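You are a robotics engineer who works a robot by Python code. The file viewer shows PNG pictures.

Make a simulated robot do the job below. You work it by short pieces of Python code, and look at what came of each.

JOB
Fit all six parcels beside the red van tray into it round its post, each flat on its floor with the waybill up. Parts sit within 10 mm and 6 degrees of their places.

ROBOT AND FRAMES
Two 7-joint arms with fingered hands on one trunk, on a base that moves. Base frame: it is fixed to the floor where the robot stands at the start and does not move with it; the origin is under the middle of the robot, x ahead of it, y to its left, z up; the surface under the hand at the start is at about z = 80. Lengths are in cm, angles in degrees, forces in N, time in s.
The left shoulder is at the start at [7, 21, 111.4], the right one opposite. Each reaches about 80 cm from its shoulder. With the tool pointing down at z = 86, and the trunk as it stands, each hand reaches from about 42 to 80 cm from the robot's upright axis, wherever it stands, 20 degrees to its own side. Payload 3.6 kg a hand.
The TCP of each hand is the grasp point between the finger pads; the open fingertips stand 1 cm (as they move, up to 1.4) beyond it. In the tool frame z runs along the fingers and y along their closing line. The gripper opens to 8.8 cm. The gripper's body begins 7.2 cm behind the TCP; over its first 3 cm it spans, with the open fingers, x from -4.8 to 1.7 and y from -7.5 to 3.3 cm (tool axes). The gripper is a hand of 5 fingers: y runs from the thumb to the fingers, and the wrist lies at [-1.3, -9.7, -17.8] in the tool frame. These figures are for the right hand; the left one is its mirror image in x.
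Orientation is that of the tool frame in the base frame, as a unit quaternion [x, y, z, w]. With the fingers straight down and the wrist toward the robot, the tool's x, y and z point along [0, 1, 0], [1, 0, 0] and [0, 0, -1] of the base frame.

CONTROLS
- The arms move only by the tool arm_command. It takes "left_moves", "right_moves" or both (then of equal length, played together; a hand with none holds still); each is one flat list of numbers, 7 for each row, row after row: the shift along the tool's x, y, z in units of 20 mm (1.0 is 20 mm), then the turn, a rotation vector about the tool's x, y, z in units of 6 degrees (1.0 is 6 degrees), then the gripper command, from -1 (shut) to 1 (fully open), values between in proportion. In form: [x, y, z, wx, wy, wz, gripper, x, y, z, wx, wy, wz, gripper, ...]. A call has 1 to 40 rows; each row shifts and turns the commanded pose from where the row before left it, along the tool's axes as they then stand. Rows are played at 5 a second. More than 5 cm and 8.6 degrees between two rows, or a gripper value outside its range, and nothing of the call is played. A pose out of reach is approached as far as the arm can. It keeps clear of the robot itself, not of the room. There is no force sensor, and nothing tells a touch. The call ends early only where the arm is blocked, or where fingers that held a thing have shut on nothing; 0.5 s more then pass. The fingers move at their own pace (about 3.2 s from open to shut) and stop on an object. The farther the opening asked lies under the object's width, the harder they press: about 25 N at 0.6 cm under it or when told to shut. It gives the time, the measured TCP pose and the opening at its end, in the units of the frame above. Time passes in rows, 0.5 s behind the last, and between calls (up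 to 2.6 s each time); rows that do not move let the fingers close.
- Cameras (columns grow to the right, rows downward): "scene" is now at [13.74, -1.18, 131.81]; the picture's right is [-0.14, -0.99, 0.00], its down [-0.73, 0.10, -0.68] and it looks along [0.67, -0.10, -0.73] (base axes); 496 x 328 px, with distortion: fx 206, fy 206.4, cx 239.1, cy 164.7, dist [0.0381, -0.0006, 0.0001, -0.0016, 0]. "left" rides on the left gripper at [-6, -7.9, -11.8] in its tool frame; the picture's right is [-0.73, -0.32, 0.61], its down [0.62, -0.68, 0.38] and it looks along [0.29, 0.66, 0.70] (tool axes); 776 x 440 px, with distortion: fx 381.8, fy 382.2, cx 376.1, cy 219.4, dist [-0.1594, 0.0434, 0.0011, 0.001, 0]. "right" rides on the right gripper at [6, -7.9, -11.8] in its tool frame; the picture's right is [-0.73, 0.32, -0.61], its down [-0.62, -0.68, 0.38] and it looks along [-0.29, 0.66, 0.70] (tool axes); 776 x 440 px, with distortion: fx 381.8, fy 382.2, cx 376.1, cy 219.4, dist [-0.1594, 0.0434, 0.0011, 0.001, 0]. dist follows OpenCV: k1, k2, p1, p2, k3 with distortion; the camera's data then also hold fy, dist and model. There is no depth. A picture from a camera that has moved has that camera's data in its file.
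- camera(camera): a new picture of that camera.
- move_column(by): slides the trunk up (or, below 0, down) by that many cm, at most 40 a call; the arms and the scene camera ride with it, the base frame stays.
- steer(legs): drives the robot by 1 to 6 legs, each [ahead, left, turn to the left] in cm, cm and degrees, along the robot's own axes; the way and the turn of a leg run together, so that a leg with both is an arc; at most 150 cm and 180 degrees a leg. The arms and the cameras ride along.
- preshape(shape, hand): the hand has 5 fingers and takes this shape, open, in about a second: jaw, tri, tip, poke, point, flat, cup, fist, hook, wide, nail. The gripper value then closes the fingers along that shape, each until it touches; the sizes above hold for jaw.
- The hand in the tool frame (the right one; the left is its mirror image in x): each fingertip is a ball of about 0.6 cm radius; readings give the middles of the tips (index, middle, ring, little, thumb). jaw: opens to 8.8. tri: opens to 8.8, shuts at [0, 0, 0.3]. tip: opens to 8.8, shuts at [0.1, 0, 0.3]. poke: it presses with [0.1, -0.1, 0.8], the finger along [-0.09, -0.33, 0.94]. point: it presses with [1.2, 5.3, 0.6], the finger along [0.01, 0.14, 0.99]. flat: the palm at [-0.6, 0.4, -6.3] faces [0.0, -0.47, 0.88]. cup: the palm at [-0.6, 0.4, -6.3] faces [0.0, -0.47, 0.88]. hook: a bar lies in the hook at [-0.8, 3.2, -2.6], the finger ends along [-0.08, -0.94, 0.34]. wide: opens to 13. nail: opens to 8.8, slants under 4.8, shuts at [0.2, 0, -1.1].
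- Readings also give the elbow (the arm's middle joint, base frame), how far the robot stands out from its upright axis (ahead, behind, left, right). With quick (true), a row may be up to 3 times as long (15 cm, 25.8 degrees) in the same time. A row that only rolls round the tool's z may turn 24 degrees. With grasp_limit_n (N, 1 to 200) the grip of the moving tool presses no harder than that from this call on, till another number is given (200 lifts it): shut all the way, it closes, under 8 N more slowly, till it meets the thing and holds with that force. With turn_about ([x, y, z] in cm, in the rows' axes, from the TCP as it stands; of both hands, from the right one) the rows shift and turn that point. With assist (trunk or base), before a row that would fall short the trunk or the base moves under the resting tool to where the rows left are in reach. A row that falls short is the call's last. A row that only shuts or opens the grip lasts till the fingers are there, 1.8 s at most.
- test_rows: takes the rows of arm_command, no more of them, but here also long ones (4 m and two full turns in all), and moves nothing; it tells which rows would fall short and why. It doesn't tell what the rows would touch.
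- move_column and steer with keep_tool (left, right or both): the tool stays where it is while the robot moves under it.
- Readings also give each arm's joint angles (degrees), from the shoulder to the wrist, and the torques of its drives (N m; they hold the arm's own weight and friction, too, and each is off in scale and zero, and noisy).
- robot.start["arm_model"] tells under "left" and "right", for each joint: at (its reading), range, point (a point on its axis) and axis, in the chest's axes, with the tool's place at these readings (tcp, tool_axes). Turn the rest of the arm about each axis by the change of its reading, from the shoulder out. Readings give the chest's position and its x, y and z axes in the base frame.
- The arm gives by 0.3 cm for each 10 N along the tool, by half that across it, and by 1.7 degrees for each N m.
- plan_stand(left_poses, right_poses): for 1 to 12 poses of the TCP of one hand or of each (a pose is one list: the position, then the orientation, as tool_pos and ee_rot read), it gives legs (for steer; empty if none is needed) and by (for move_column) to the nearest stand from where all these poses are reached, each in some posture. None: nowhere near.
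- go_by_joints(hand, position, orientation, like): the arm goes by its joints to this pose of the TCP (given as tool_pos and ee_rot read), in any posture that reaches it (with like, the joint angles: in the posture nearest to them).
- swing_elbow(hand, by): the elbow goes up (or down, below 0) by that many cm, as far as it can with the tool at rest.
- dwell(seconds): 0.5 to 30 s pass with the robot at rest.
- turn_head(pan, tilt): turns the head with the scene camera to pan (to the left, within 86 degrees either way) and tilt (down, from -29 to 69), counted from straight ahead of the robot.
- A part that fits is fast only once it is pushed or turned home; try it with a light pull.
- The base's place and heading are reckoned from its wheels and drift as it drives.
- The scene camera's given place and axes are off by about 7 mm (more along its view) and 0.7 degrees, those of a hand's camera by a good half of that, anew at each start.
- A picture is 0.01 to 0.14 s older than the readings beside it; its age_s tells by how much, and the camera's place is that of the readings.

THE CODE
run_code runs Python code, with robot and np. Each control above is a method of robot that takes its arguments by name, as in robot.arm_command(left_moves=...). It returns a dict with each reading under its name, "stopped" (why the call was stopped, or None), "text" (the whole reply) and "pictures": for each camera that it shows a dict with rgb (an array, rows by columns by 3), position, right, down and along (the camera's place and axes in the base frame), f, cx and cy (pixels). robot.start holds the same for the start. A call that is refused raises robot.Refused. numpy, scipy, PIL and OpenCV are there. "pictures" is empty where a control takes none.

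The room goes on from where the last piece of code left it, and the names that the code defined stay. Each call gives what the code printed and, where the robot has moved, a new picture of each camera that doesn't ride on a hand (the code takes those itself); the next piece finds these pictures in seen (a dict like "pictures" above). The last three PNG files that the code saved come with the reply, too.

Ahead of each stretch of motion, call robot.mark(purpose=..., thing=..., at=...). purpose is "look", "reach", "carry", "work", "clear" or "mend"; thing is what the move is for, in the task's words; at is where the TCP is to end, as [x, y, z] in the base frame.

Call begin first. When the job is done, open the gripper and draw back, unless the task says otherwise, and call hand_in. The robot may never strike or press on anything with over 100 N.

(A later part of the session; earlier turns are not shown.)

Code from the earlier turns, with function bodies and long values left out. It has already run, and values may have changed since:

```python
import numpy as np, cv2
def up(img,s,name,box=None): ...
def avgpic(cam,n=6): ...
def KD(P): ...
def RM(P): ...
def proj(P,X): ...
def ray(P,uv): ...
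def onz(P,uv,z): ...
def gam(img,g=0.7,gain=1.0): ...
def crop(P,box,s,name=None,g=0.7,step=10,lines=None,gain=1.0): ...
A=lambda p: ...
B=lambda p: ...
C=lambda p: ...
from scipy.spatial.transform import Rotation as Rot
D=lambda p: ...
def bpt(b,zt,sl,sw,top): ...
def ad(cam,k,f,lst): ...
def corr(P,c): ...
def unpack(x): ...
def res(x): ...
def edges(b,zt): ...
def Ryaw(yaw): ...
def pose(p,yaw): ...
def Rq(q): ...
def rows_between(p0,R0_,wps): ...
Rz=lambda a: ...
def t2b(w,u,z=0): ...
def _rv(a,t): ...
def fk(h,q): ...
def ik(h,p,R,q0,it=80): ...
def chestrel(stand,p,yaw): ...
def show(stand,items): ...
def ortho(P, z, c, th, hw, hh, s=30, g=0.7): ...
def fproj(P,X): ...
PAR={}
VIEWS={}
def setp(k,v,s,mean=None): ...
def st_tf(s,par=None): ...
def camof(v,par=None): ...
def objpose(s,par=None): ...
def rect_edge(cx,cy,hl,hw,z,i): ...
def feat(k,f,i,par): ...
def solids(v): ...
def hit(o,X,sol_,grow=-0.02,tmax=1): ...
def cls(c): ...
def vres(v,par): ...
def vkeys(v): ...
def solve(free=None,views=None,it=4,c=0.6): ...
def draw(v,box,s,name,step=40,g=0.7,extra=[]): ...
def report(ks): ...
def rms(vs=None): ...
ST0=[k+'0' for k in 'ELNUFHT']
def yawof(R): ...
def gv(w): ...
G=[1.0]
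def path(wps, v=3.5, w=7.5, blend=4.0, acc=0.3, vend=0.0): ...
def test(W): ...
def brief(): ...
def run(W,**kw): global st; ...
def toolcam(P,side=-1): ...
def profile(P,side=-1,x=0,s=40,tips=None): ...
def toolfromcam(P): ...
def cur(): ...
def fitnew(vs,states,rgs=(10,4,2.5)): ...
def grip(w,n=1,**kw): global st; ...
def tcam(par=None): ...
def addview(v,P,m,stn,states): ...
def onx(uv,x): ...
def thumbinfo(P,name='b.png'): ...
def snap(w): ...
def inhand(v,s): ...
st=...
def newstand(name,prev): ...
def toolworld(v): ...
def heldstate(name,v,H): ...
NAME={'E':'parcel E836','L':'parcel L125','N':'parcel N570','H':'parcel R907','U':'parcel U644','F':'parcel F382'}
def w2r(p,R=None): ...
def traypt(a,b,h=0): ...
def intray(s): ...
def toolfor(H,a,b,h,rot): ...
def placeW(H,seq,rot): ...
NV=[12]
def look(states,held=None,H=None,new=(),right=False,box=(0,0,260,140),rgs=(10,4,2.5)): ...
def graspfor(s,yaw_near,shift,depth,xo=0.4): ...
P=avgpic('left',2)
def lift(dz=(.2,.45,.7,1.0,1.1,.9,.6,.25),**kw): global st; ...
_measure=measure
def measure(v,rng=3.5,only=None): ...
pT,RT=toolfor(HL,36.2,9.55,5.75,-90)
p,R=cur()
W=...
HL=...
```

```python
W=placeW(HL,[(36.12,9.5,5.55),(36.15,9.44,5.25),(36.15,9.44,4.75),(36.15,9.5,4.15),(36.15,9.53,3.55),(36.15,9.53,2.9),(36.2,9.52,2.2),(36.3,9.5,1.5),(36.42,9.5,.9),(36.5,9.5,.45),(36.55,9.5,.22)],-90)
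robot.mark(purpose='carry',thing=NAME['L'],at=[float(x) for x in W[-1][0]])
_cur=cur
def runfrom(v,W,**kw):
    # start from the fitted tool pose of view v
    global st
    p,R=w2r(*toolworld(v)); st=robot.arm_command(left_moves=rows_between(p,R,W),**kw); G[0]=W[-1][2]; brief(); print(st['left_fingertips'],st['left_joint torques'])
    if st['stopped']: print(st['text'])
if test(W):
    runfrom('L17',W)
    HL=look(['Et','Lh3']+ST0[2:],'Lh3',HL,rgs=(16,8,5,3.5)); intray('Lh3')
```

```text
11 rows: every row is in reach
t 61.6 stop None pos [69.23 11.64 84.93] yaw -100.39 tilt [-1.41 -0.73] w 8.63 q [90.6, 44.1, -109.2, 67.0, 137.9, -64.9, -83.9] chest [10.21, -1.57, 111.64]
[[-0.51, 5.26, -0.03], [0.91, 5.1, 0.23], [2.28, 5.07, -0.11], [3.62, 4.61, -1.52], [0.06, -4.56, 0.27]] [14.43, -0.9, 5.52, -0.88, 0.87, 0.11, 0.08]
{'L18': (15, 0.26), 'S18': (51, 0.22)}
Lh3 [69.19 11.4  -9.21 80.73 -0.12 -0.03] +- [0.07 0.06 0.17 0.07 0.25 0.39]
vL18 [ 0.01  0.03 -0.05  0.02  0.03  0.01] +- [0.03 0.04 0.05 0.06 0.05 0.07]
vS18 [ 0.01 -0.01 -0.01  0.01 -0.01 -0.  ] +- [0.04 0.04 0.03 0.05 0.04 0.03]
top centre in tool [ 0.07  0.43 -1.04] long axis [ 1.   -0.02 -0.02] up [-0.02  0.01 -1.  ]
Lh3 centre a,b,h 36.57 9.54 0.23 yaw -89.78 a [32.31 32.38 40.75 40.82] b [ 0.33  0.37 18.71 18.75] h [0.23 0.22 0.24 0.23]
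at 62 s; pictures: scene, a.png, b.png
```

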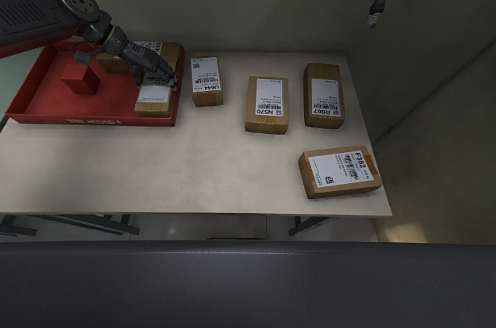

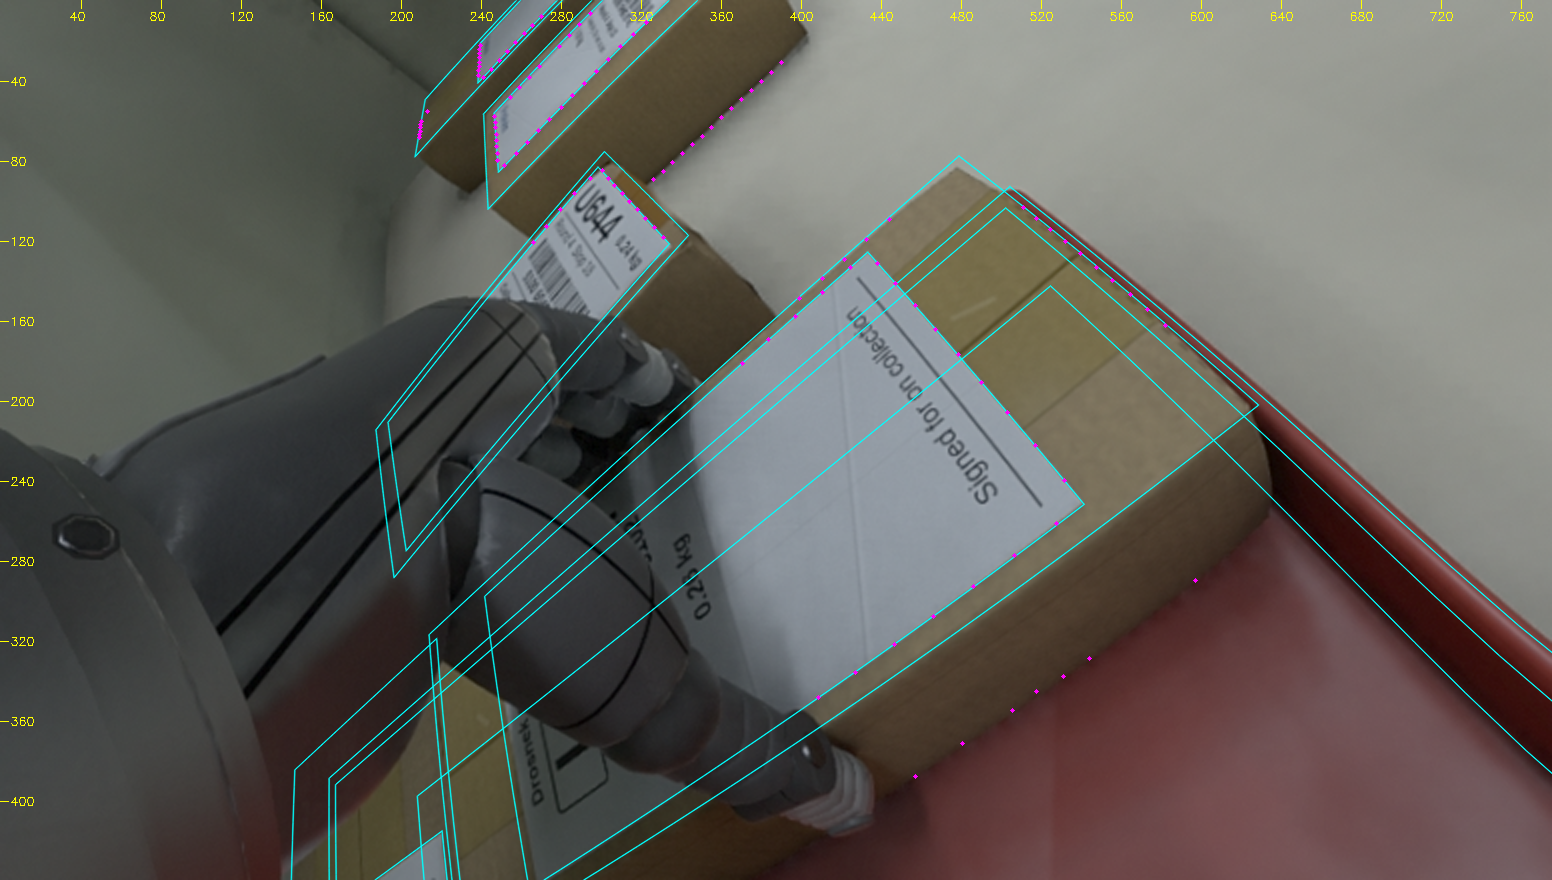

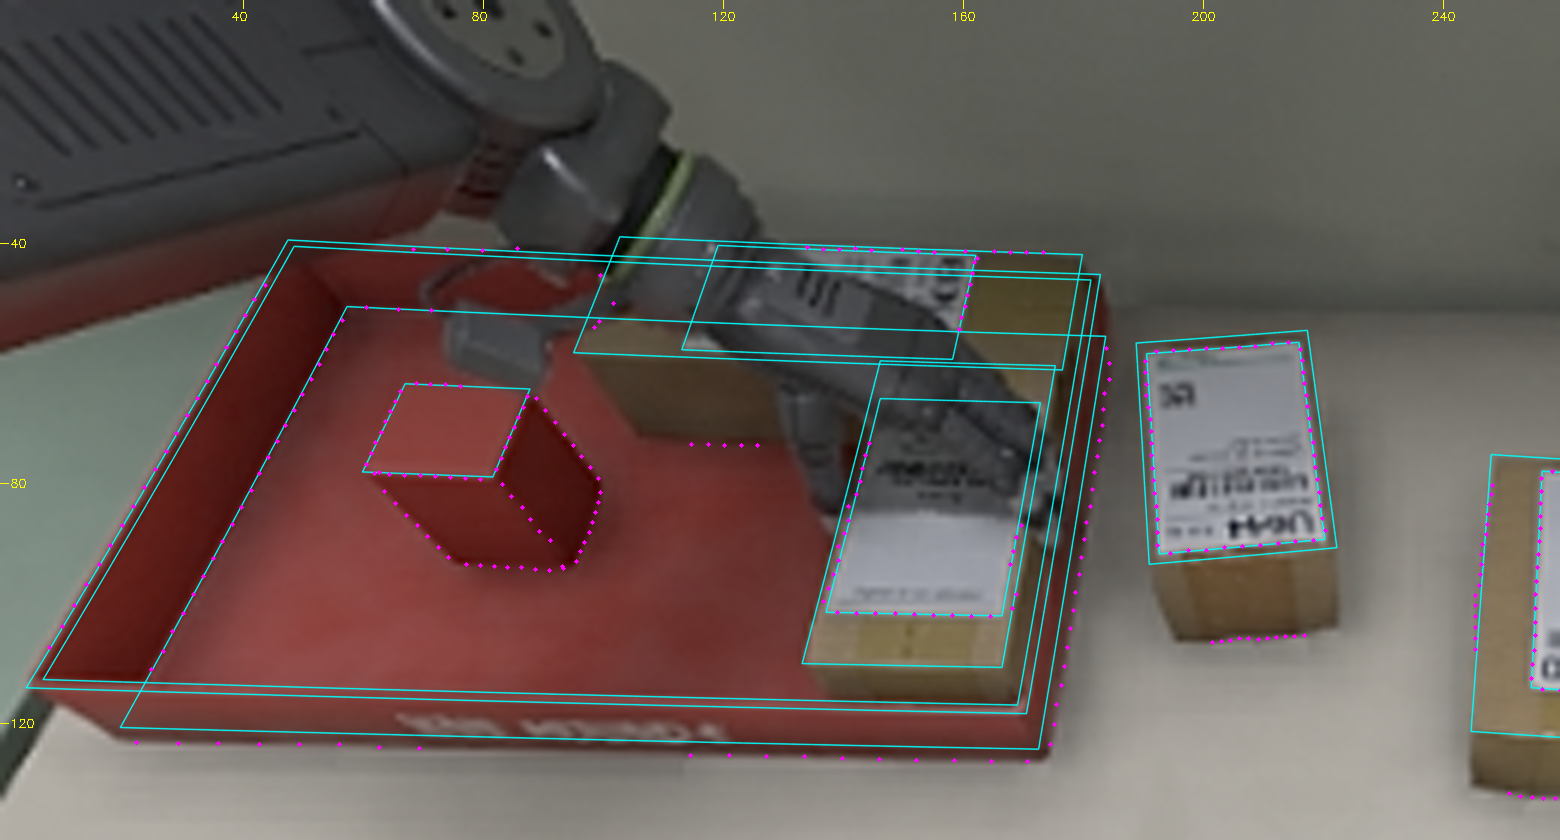

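```python
p,R=cur(); g0=G[0]; G[0]=gv(10.4)
ph=t2b(60.8,16.6,91)
W=path([(p+[0,0,5],R,gv(10.6)),(ph,-73,1.0)],v=3.2,acc=.25,blend=2.2); G[0]=g0
if test(W):
    robot.mark(purpose='clear',thing=NAME['L'],at=[float(x) for x in ph])
    grip(10.4); run(W)
    robot.mark(purpose='reach',thing=NAME['N'],at=[61.0,-18.2,83.4])
    st=robot.steer(legs=[[0.2,3.2,-30]]); brief(); print(st['robot x, y, heading'],st['stopped'])
    st=robot.turn_head(pan=40,tilt=50)
    newstand('st2','st1'); STN='st2'
    setp('Lt',PAR['Lh3'][:3],[1,1,3]); STS=['Et','Lt']+ST0[2:]
    look(STS,new=['st2','Lt'],right=True,box=(0,40,496,300),rgs=(16,8,4,3)); intray('Lt'); intray('Et')
```

```text
9 rows: every row is in reach
t 63.1 stop None pos [69.24 11.71 84.83] yaw -100.34 tilt [-1.44 -0.7 ] w 10.47 q [90.4, 44.0, -109.2, 66.8, 137.9, -64.9, -84.1] chest [10.18, -1.58, 111.64]
[[-0.55, 5.94, -0.28], [0.97, 5.89, -0.03], [2.34, 5.96, -0.36], [3.56, 5.47, -2.21], [-0.01, -5.77, -0.35]] [69.18, 11.75, 84.86] [13.71, -0.41, 4.94, -0.7, 0.51, 0.05, 0.07]
t 65.3 stop None pos [62.48  6.43 91.18] yaw -73.22 tilt [ 0.06 -0.05] w 12.96 q [112.4, 53.7, -123.6, 105.9, 115.3, -37.3, -27.0] chest [10.11, -1.59, 111.57]
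t 71.1 stop stopped in leg 1: the robot was blocked (the scanner: something stands in an arm's way); the commanded pose is now the measured one pos [ 62.56 -13.55  91.17] yaw -97.51 tilt [-0.02  0.06] w 12.95 q [112.3, 53.7, -123.6, 105.9, 115.4, -37.4, -27.1] chest [11.26, 0.78, 111.61]
[10.77, 0.71, -33.5] stopped in leg 1: the robot was blocked (the scanner: something stands in an arm's way); the commanded pose is now the measured one
{'L19': (9, 0.14), 'S19': (53, 0.23), 'R19': (10, 0.2)}
st2 [-0.04  0.09  0.08] +- [0.06 0.07 0.07]
Lt [69.2  11.39 -9.17] +- [0.07 0.07 0.54]
vL19 [ 0.03  0.01 -0.02 -0.03 -0.03 -0.03] +- [0.05 0.05 0.05 0.07 0.07 0.07]
vS19 [-0.    0.    0.03  0.02 -0.01 -0.02] +- [0.05 0.05 0.04 0.05 0.05 0.05]
vR19 [ 0.06 -0.01 -0.01 -0.06 -0.03  0.05] +- [0.05 0.05 0.05 0.07 0.07 0.07]
Lt centre a,b,h 36.58 9.55 0.00 yaw -89.75 a [32.31 32.39 40.76 40.84] b [ 0.34  0.38 18.73 18.76] h [0. 0. 0. 0.]
Et centre a,b,h 29.22 23.23 0.00 yaw 0.02 a [17.5  17.5  40.94 40.94] b [19.01 19.02 27.44 27.44] h [0. 0. 0. 0.]
at 73 s; pictures: scene, a.png, b.png
```

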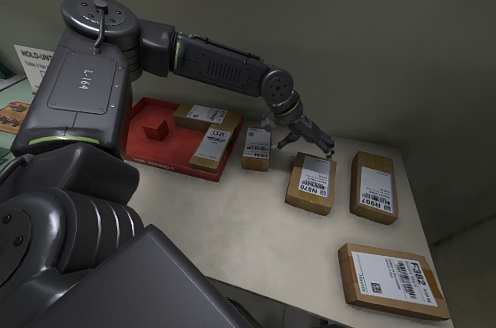

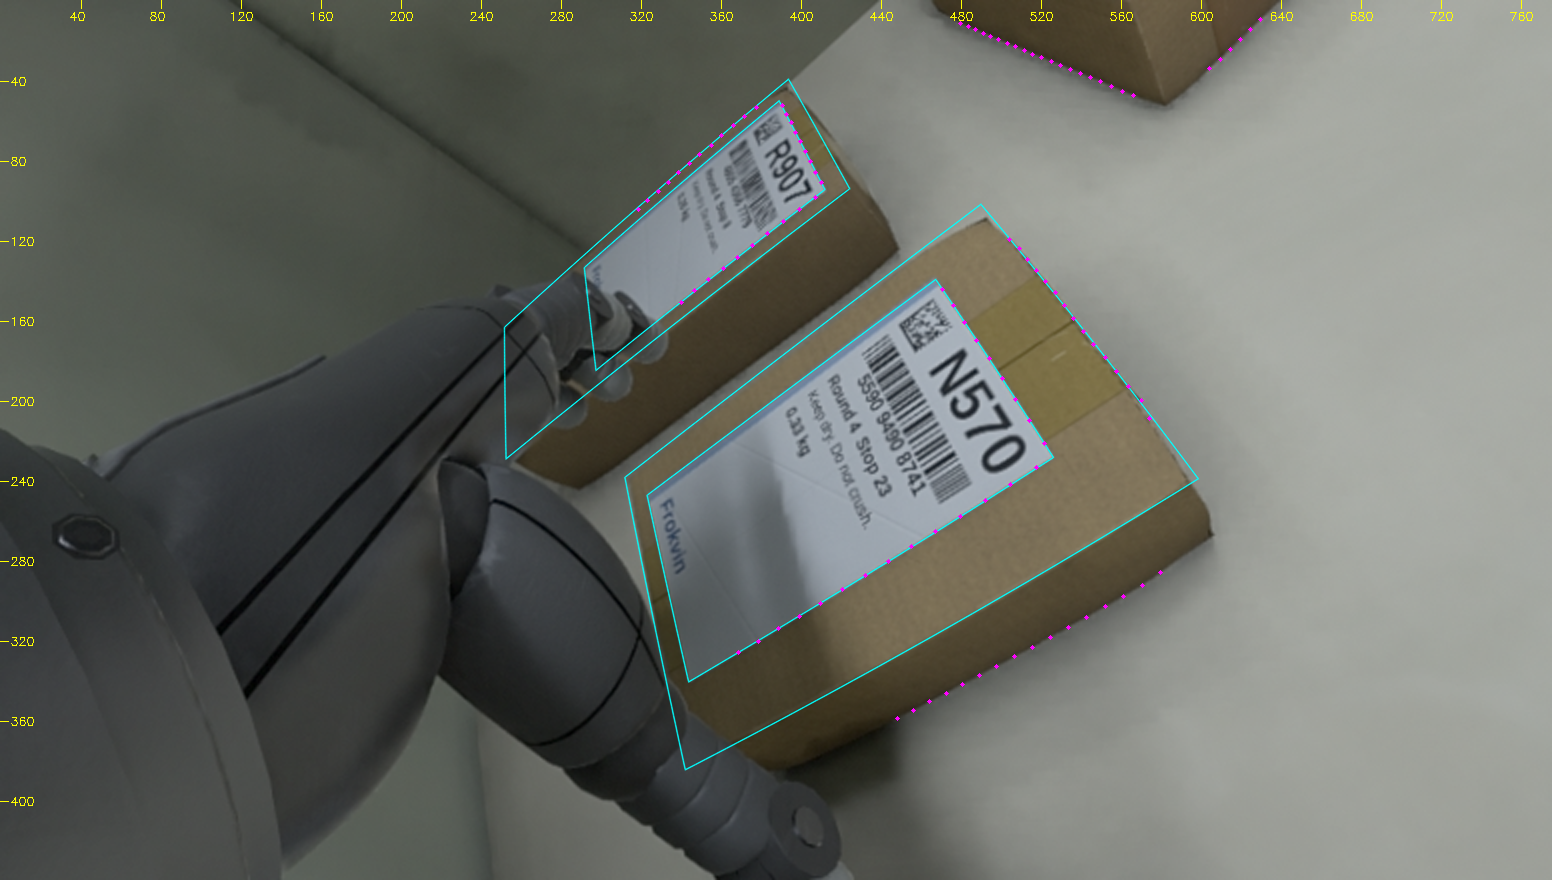

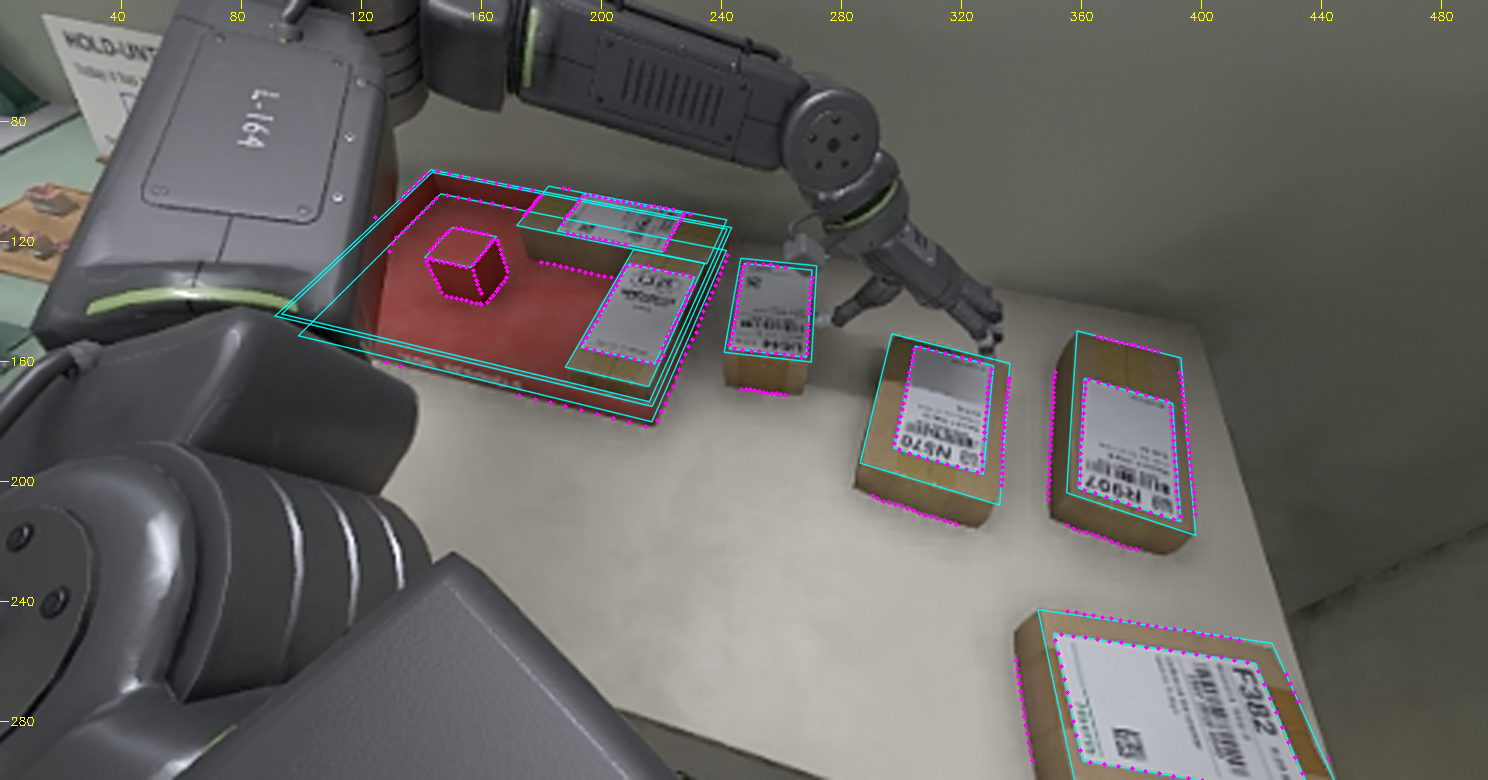

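```python
crop(VIEWS['R19']['P'],(0,0,776,440),1,'c.png',step=40,g=.55)
def graspfor(s,yaw_near,shift,depth,xo=0.4,tilt=0):
    # tilt>0: thumb lower than the fingers
    yw=PAR[s][2]-90; yw+=180*round((yaw_near-yw)/180); R=Ryaw(yw)
    return w2r(np.r_[PAR[s][:2],PAR['zt'][0]+PAR['s'+s[0]][2]-depth]-xo*R[:,0]-shift*R[:,1],R@Rot.from_euler('x',-tilt,degrees=True).as_matrix())
report(['sN','sH','sF','sU','zt'])
gN,RN=graspfor('N0',-103,0.55,1.42,tilt=-1.5); gN0,_=graspfor('N0',-103,0.15,1.42,tilt=-1.5); print(gN,RN[:,1])
W=path([(gN0+[0,0,3.5],RN,1),(gN0+[0,0,.3],RN,1)],v=2.2,acc=.25,blend=2)+[(gN0*.4+gN*.6+[0,0,.05],RN,1),(gN,RN,1)]
pN=w2r(traypt(8.5,21.6,3.4))[0]
test(W+[(gN+[0,0,7],RN,0),((gN+pN)/2+[0,0,8],Ryaw(-56),0),(pN+[0,0,7],Ryaw(-9.4),0),(pN,Ryaw(-9.4),0)])
robot.mark(purpose='reach',thing=NAME['N'],at=[float(x) for x in gN])
if test(W):
    runfrom('L19',W)
    look(STS,box=(130,60,450,260),rgs=(8,5,4)); HN=inhand('L%d'%NV[0],'N0')
```

```text
sN [16.49 11.64  4.8   0.84 -0.52] +- [0.05 0.04 0.02 0.02 0.02]
sH [20.47  9.53  4.6  -2.84  0.04] +- [0.05 0.04 0.03 0.02 0.02]
sF [15.49 10.53  5.49  0.47  0.09] +- [0.05 0.04 0.04 0.02 0.02]
sU [14.41  8.59  5.6  -0.13  0.01] +- [0.08 0.07 0.02 0.04 0.03]
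zt [80.11] +- [0.06]
[ 60.49 -18.08  83.49] [-0.23 -0.97 -0.03]
14 rows: every row is in reach
10 rows: every row is in reach
t 75.0 stop None pos [ 60.41 -18.19  83.41] yaw -103.12 tilt [0.32 1.2 ] w 12.95 q [100.8, 42.5, -123.3, 98.8, 113.8, -30.0, -30.4] chest [11.21, 0.55, 111.59]
[[-0.58, 7.07, -1.21], [0.96, 7.08, -1.13], [2.28, 7.13, -1.39], [3.72, 6.51, -3.19], [0.0, -7.06, -1.3]] [12.52, -0.69, 5.48, -0.64, 0.26, 0.36, 0.03]
{'L20': (6, 0.14), 'S20': (45, 0.25)}
vL20 [-0.02 -0.   -0.07 -0.04  0.05  0.02] +- [0.04 0.04 0.04 0.08 0.07 0.07]
vS20 [-0.   -0.01  0.02  0.03 -0.02 -0.02] +- [0.05 0.05 0.03 0.05 0.05 0.05]
top centre in tool [ 0.45  0.45 -1.43] long axis [ 1. -0.  0.] up [ 0.   -0.02 -1.  ]
at 75 s; pictures: scene, c.png, a.png, b.png
```

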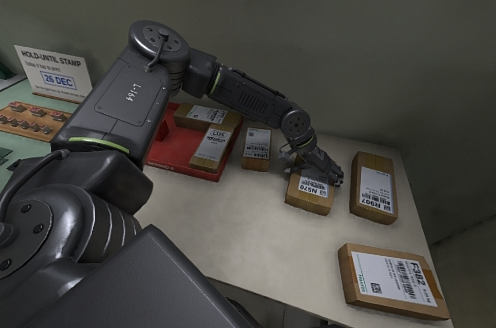

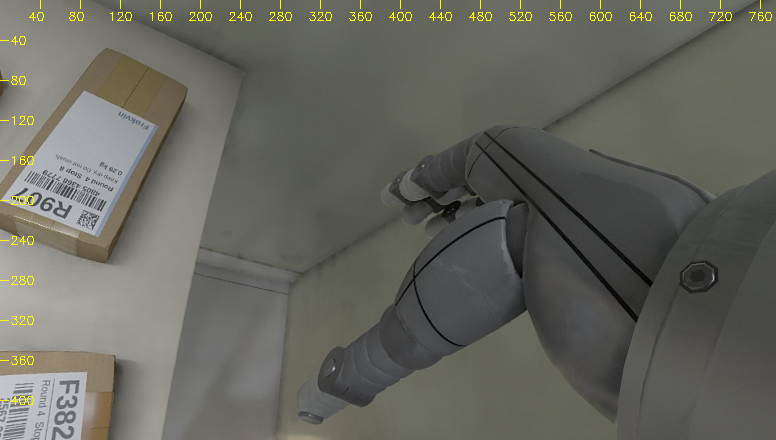

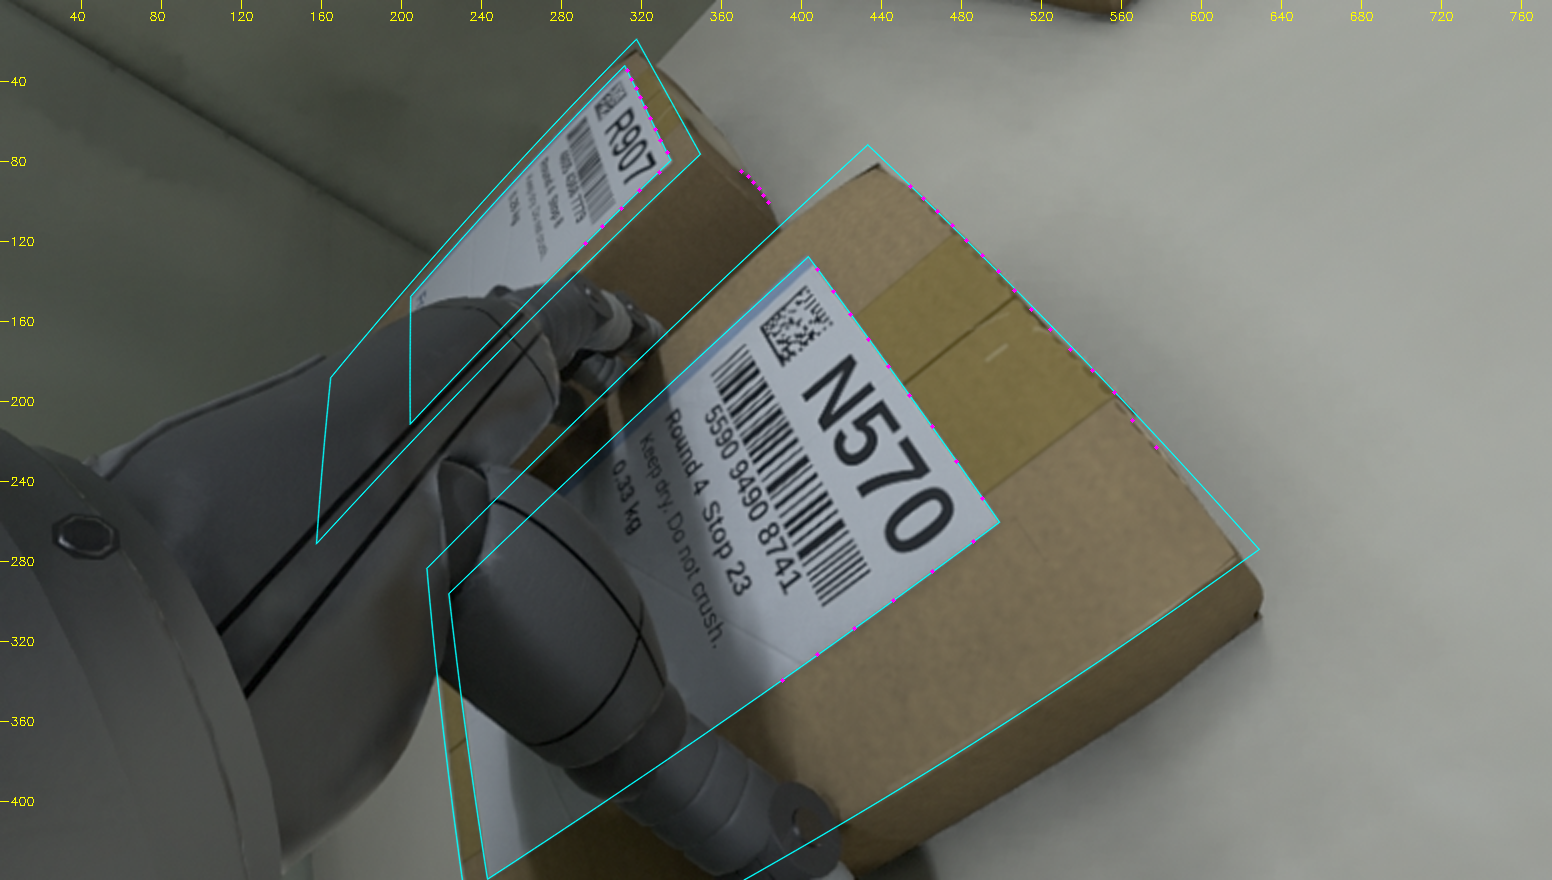

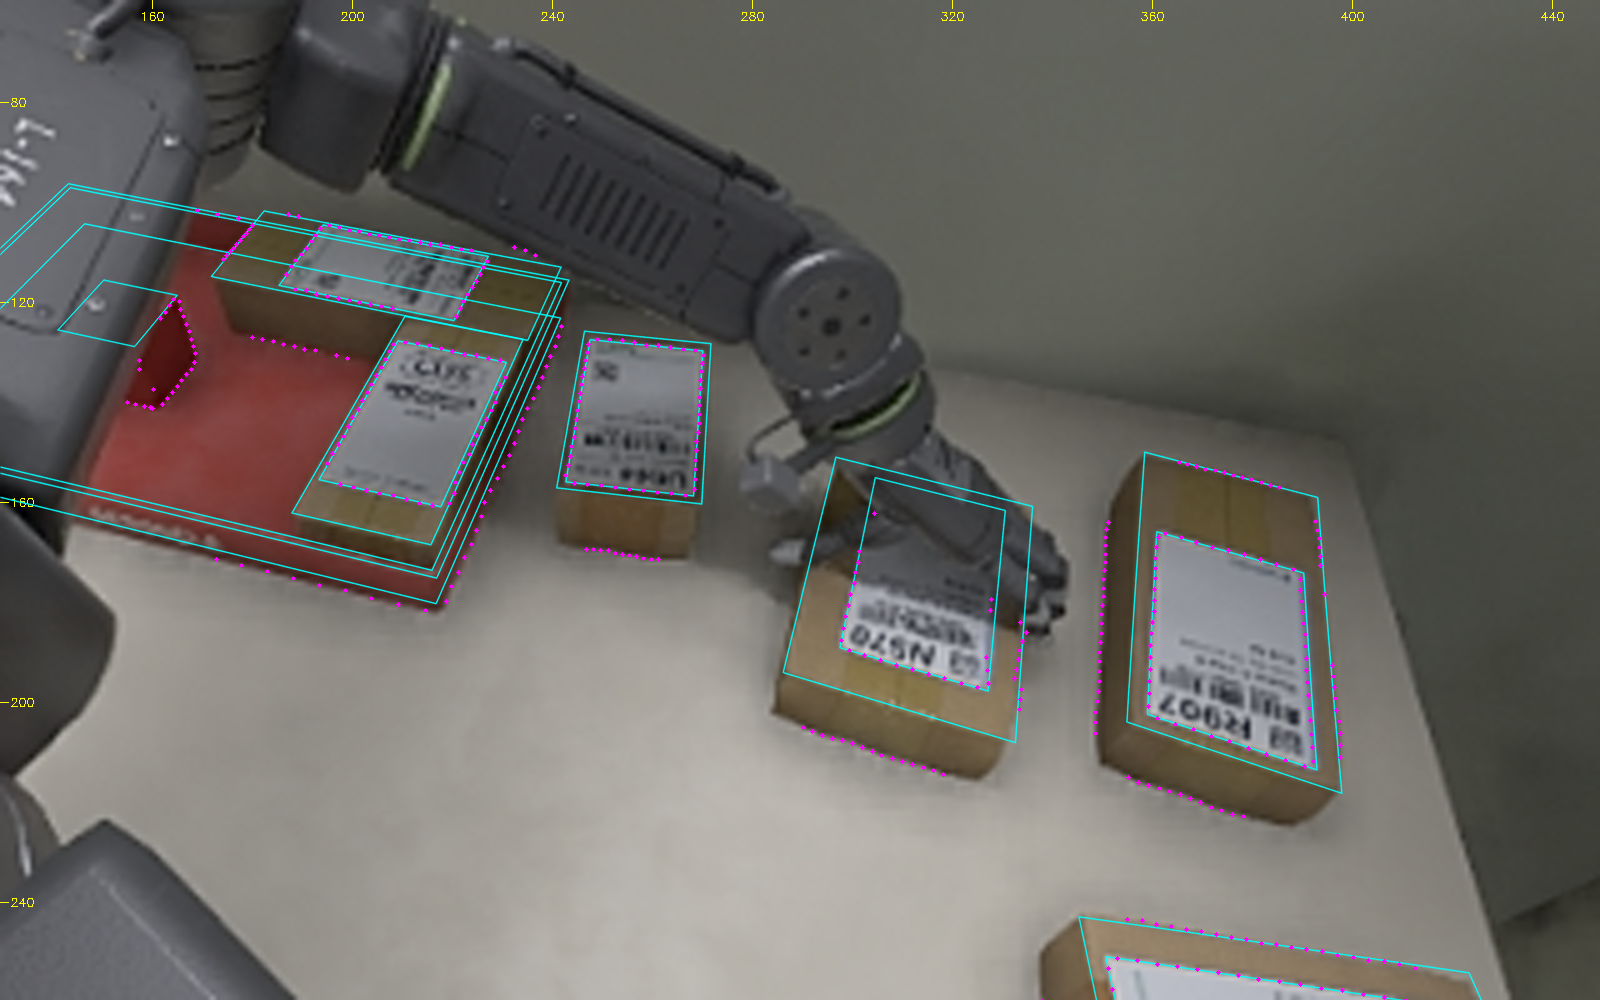

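```python
grip(10.8,grasp_limit_n=3.5)
robot.camera(camera='left'); thumbinfo(avgpic('left',2),'c.png')
setp('N1',PAR['N0']-np.r_[.2*RN[:2,1],0],[2,2,4]); 
look(['Et','Lt','N1']+ST0[3:],new=['N1'],box=(250,110,370,200),rgs=(16,8,4,3)); HN=inhand('L%d'%NV[0],'N1')
print(robot.test_rows(left_moves=[0,0,0,0,0,0,0])['text'],cur()[0])
```

```text
t 76.1 stop None pos [ 60.4  -18.21  83.43] yaw -103.12 tilt [0.35 1.17] w 12.26 q [100.7, 42.5, -123.2, 98.7, 113.8, -30.0, -30.5] chest [11.16, 0.53, 111.6]
[[-0.51, 6.69, -0.98], [0.9, 6.73, -0.76], [2.25, 6.77, -1.12], [3.56, 5.81, -2.41], [-0.02, -6.66, -0.85]] [60.49, -18.17, 83.55] [10.89, -0.39, 4.1, -0.64, 0.04, 0.11, 0.03]
{'L21': (8, 0.19), 'S21': (45, 0.23)}
N1 [ 60.76 -18.52 -12.9 ] +- [0.05 0.05 0.17]
vL21 [-0.01 -0.01 -0.02 -0.03  0.06  0.04] +- [0.04 0.04 0.04 0.08 0.07 0.08]
vS21 [ 0.01 -0.    0.02  0.03 -0.01 -0.02] +- [0.04 0.05 0.03 0.05 0.05 0.04]
top centre in tool [ 0.44  0.34 -1.44] long axis [ 1. -0.  0.] up [ 0.   -0.02 -1.  ]
every row is in reach
left fingertips at the last pose, as now bent (base frame): [[58.5, -24.4, 84.3], [59.8, -24.7, 84.1], [61.2, -25.2, 84.4], [62.6, -24.5, 85.7], [62.0, -11.5, 84.6]] [ 60.4  -18.21  83.43]
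at 76 s; pictures: scene, c.png, a.png, b.png
```

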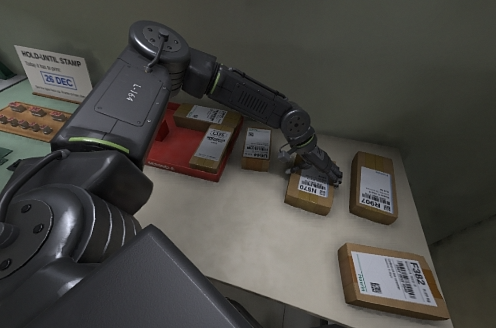

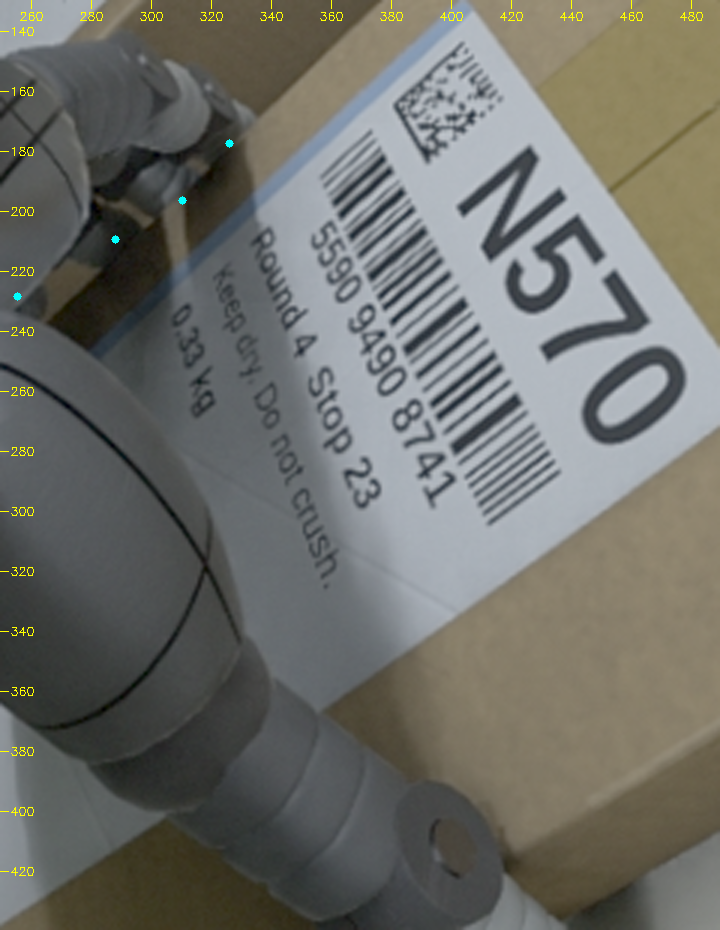

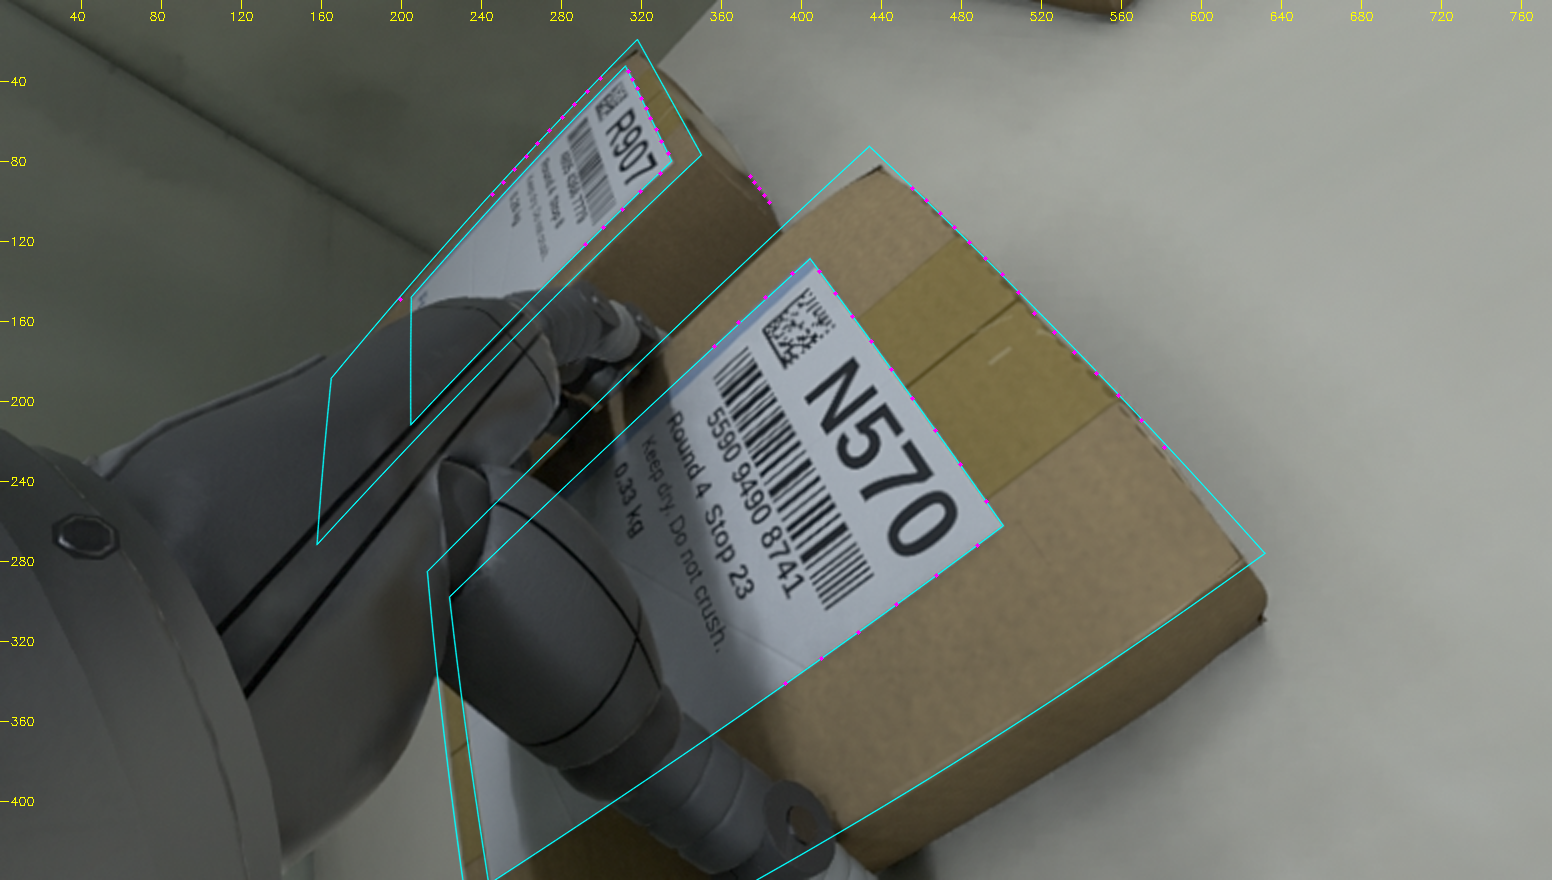

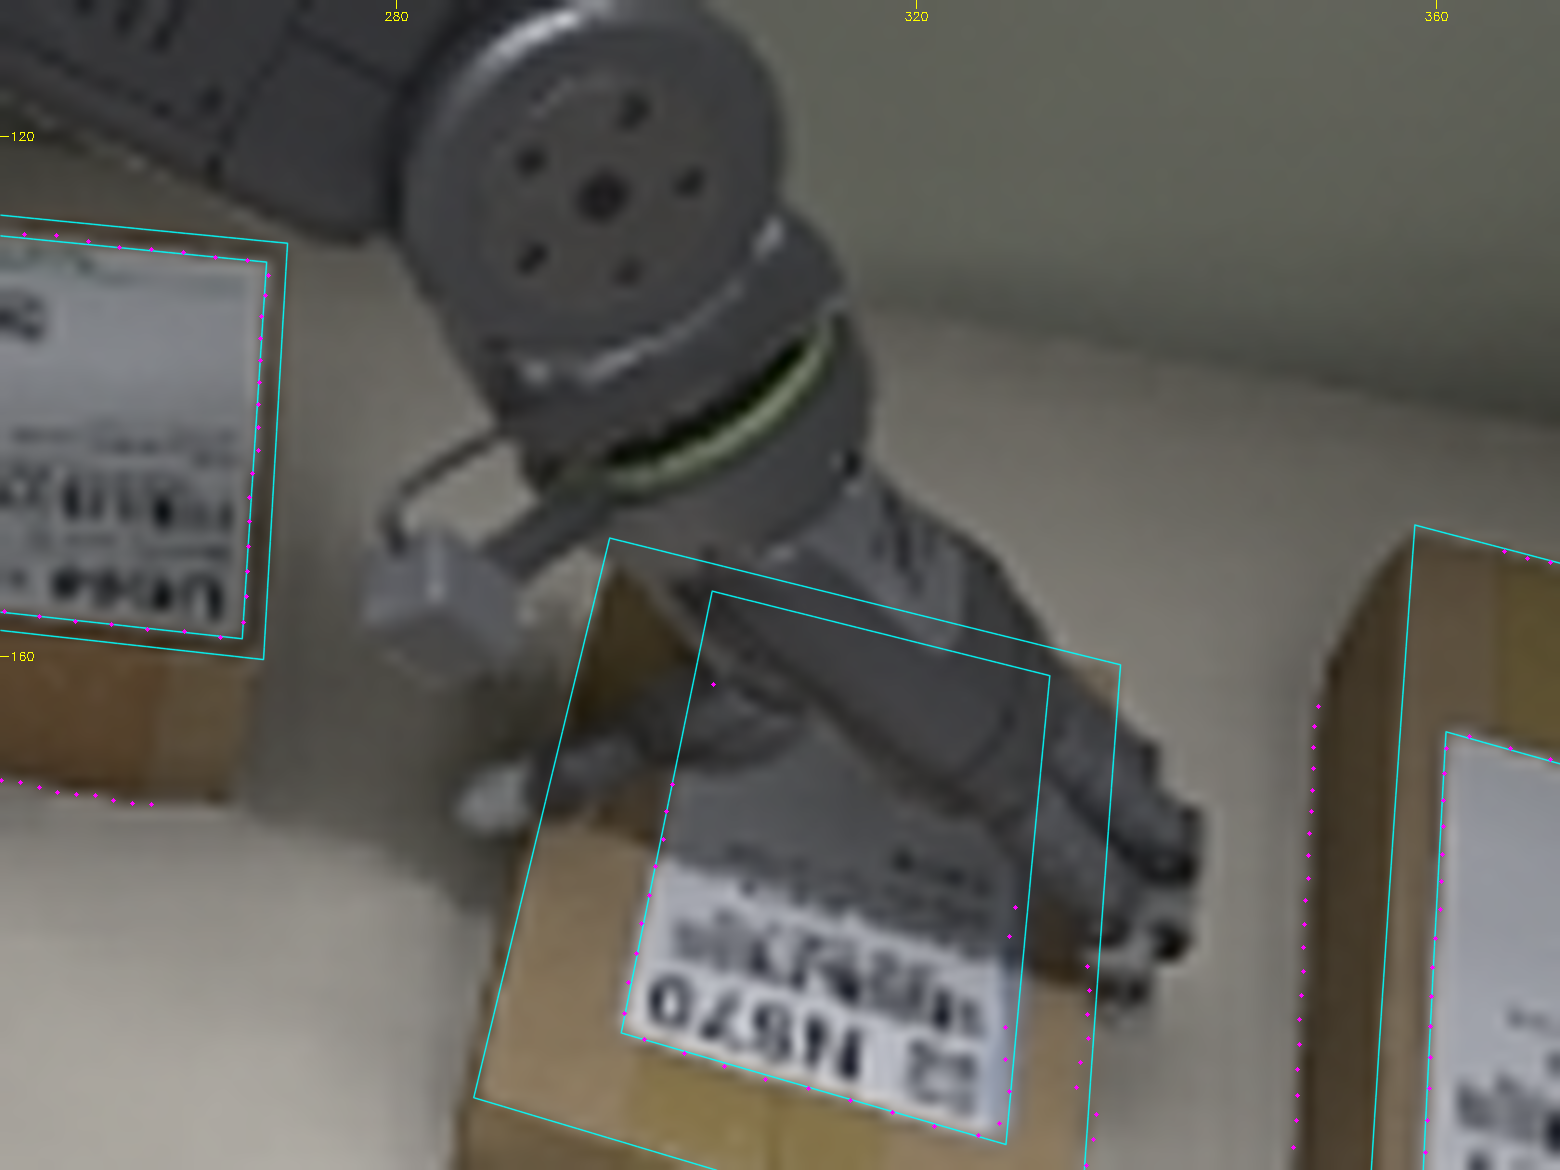

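```python
grip(10.8,n=3,grasp_limit_n=11)
robot.camera(camera='left'); thumbinfo(avgpic('left',2),'c.png')
ft=st['left_fingertips']
if -6.85<ft[4][1]<-6.1 and ft[1][1]>6.3:
    robot.mark(purpose='carry',thing=NAME['N'],at=[float(x) for x in pN])
    lift(dz=(.15,.3,.4,.3,.15))
    HN=look(['Et','Lt','Nh1']+ST0[3:],'Nh1',HN,box=(250,110,370,200),rgs=(20,10,5,3))
```

```text
t 76.9 stop None pos [ 60.47 -18.2   83.53] yaw -102.97 tilt [0.29 1.13] w 12.04 q [100.8, 42.5, -123.2, 98.7, 113.9, -30.0, -30.5] chest [11.24, 0.62, 111.64]
[[-0.43, 6.77, -0.93], [0.85, 6.61, -0.78], [2.33, 6.52, -1.01], [3.56, 5.81, -2.41], [-0.01, -6.56, -0.81]] [60.26, -18.07, 83.55] [10.44, 0.16, 3.64, -0.91, 0.01, -0.1, -0.02]
t 78.5 stop None pos [ 60.4  -18.09  85.04] yaw -103.10 tilt [0.5  1.84] w 11.12 q [102.6, 42.6, -122.8, 99.3, 113.8, -32.1, -29.2] chest [11.24, 0.63, 111.64]
[[-0.51, 5.85, -0.4], [0.85, 6.0, -0.44], [2.27, 6.24, -0.67], [3.56, 5.45, -2.07], [-0.03, -5.6, -0.24]]
{'L22': (8, 0.23), 'S22': (46, 0.23)}
Nh1 [ 60.9  -17.91 -13.01  80.42  -2.4    0.17] +- [0.11 0.11 0.23 0.12 1.18 1.02]
vL22 [-0.    0.03  0.02  0.02 -0.02  0.02] +- [0.04 0.04 0.05 0.08 0.08 0.08]
vS22 [ 0.    0.    0.02  0.03 -0.01 -0.02] +- [0.04 0.05 0.03 0.04 0.04 0.04]
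top centre in tool [ 0.44 -0.33 -0.21] long axis [1. 0. 0.] up [ 0.   -0.08 -1.  ]
at 79 s; pictures: scene, c.png, a.png, b.png
```

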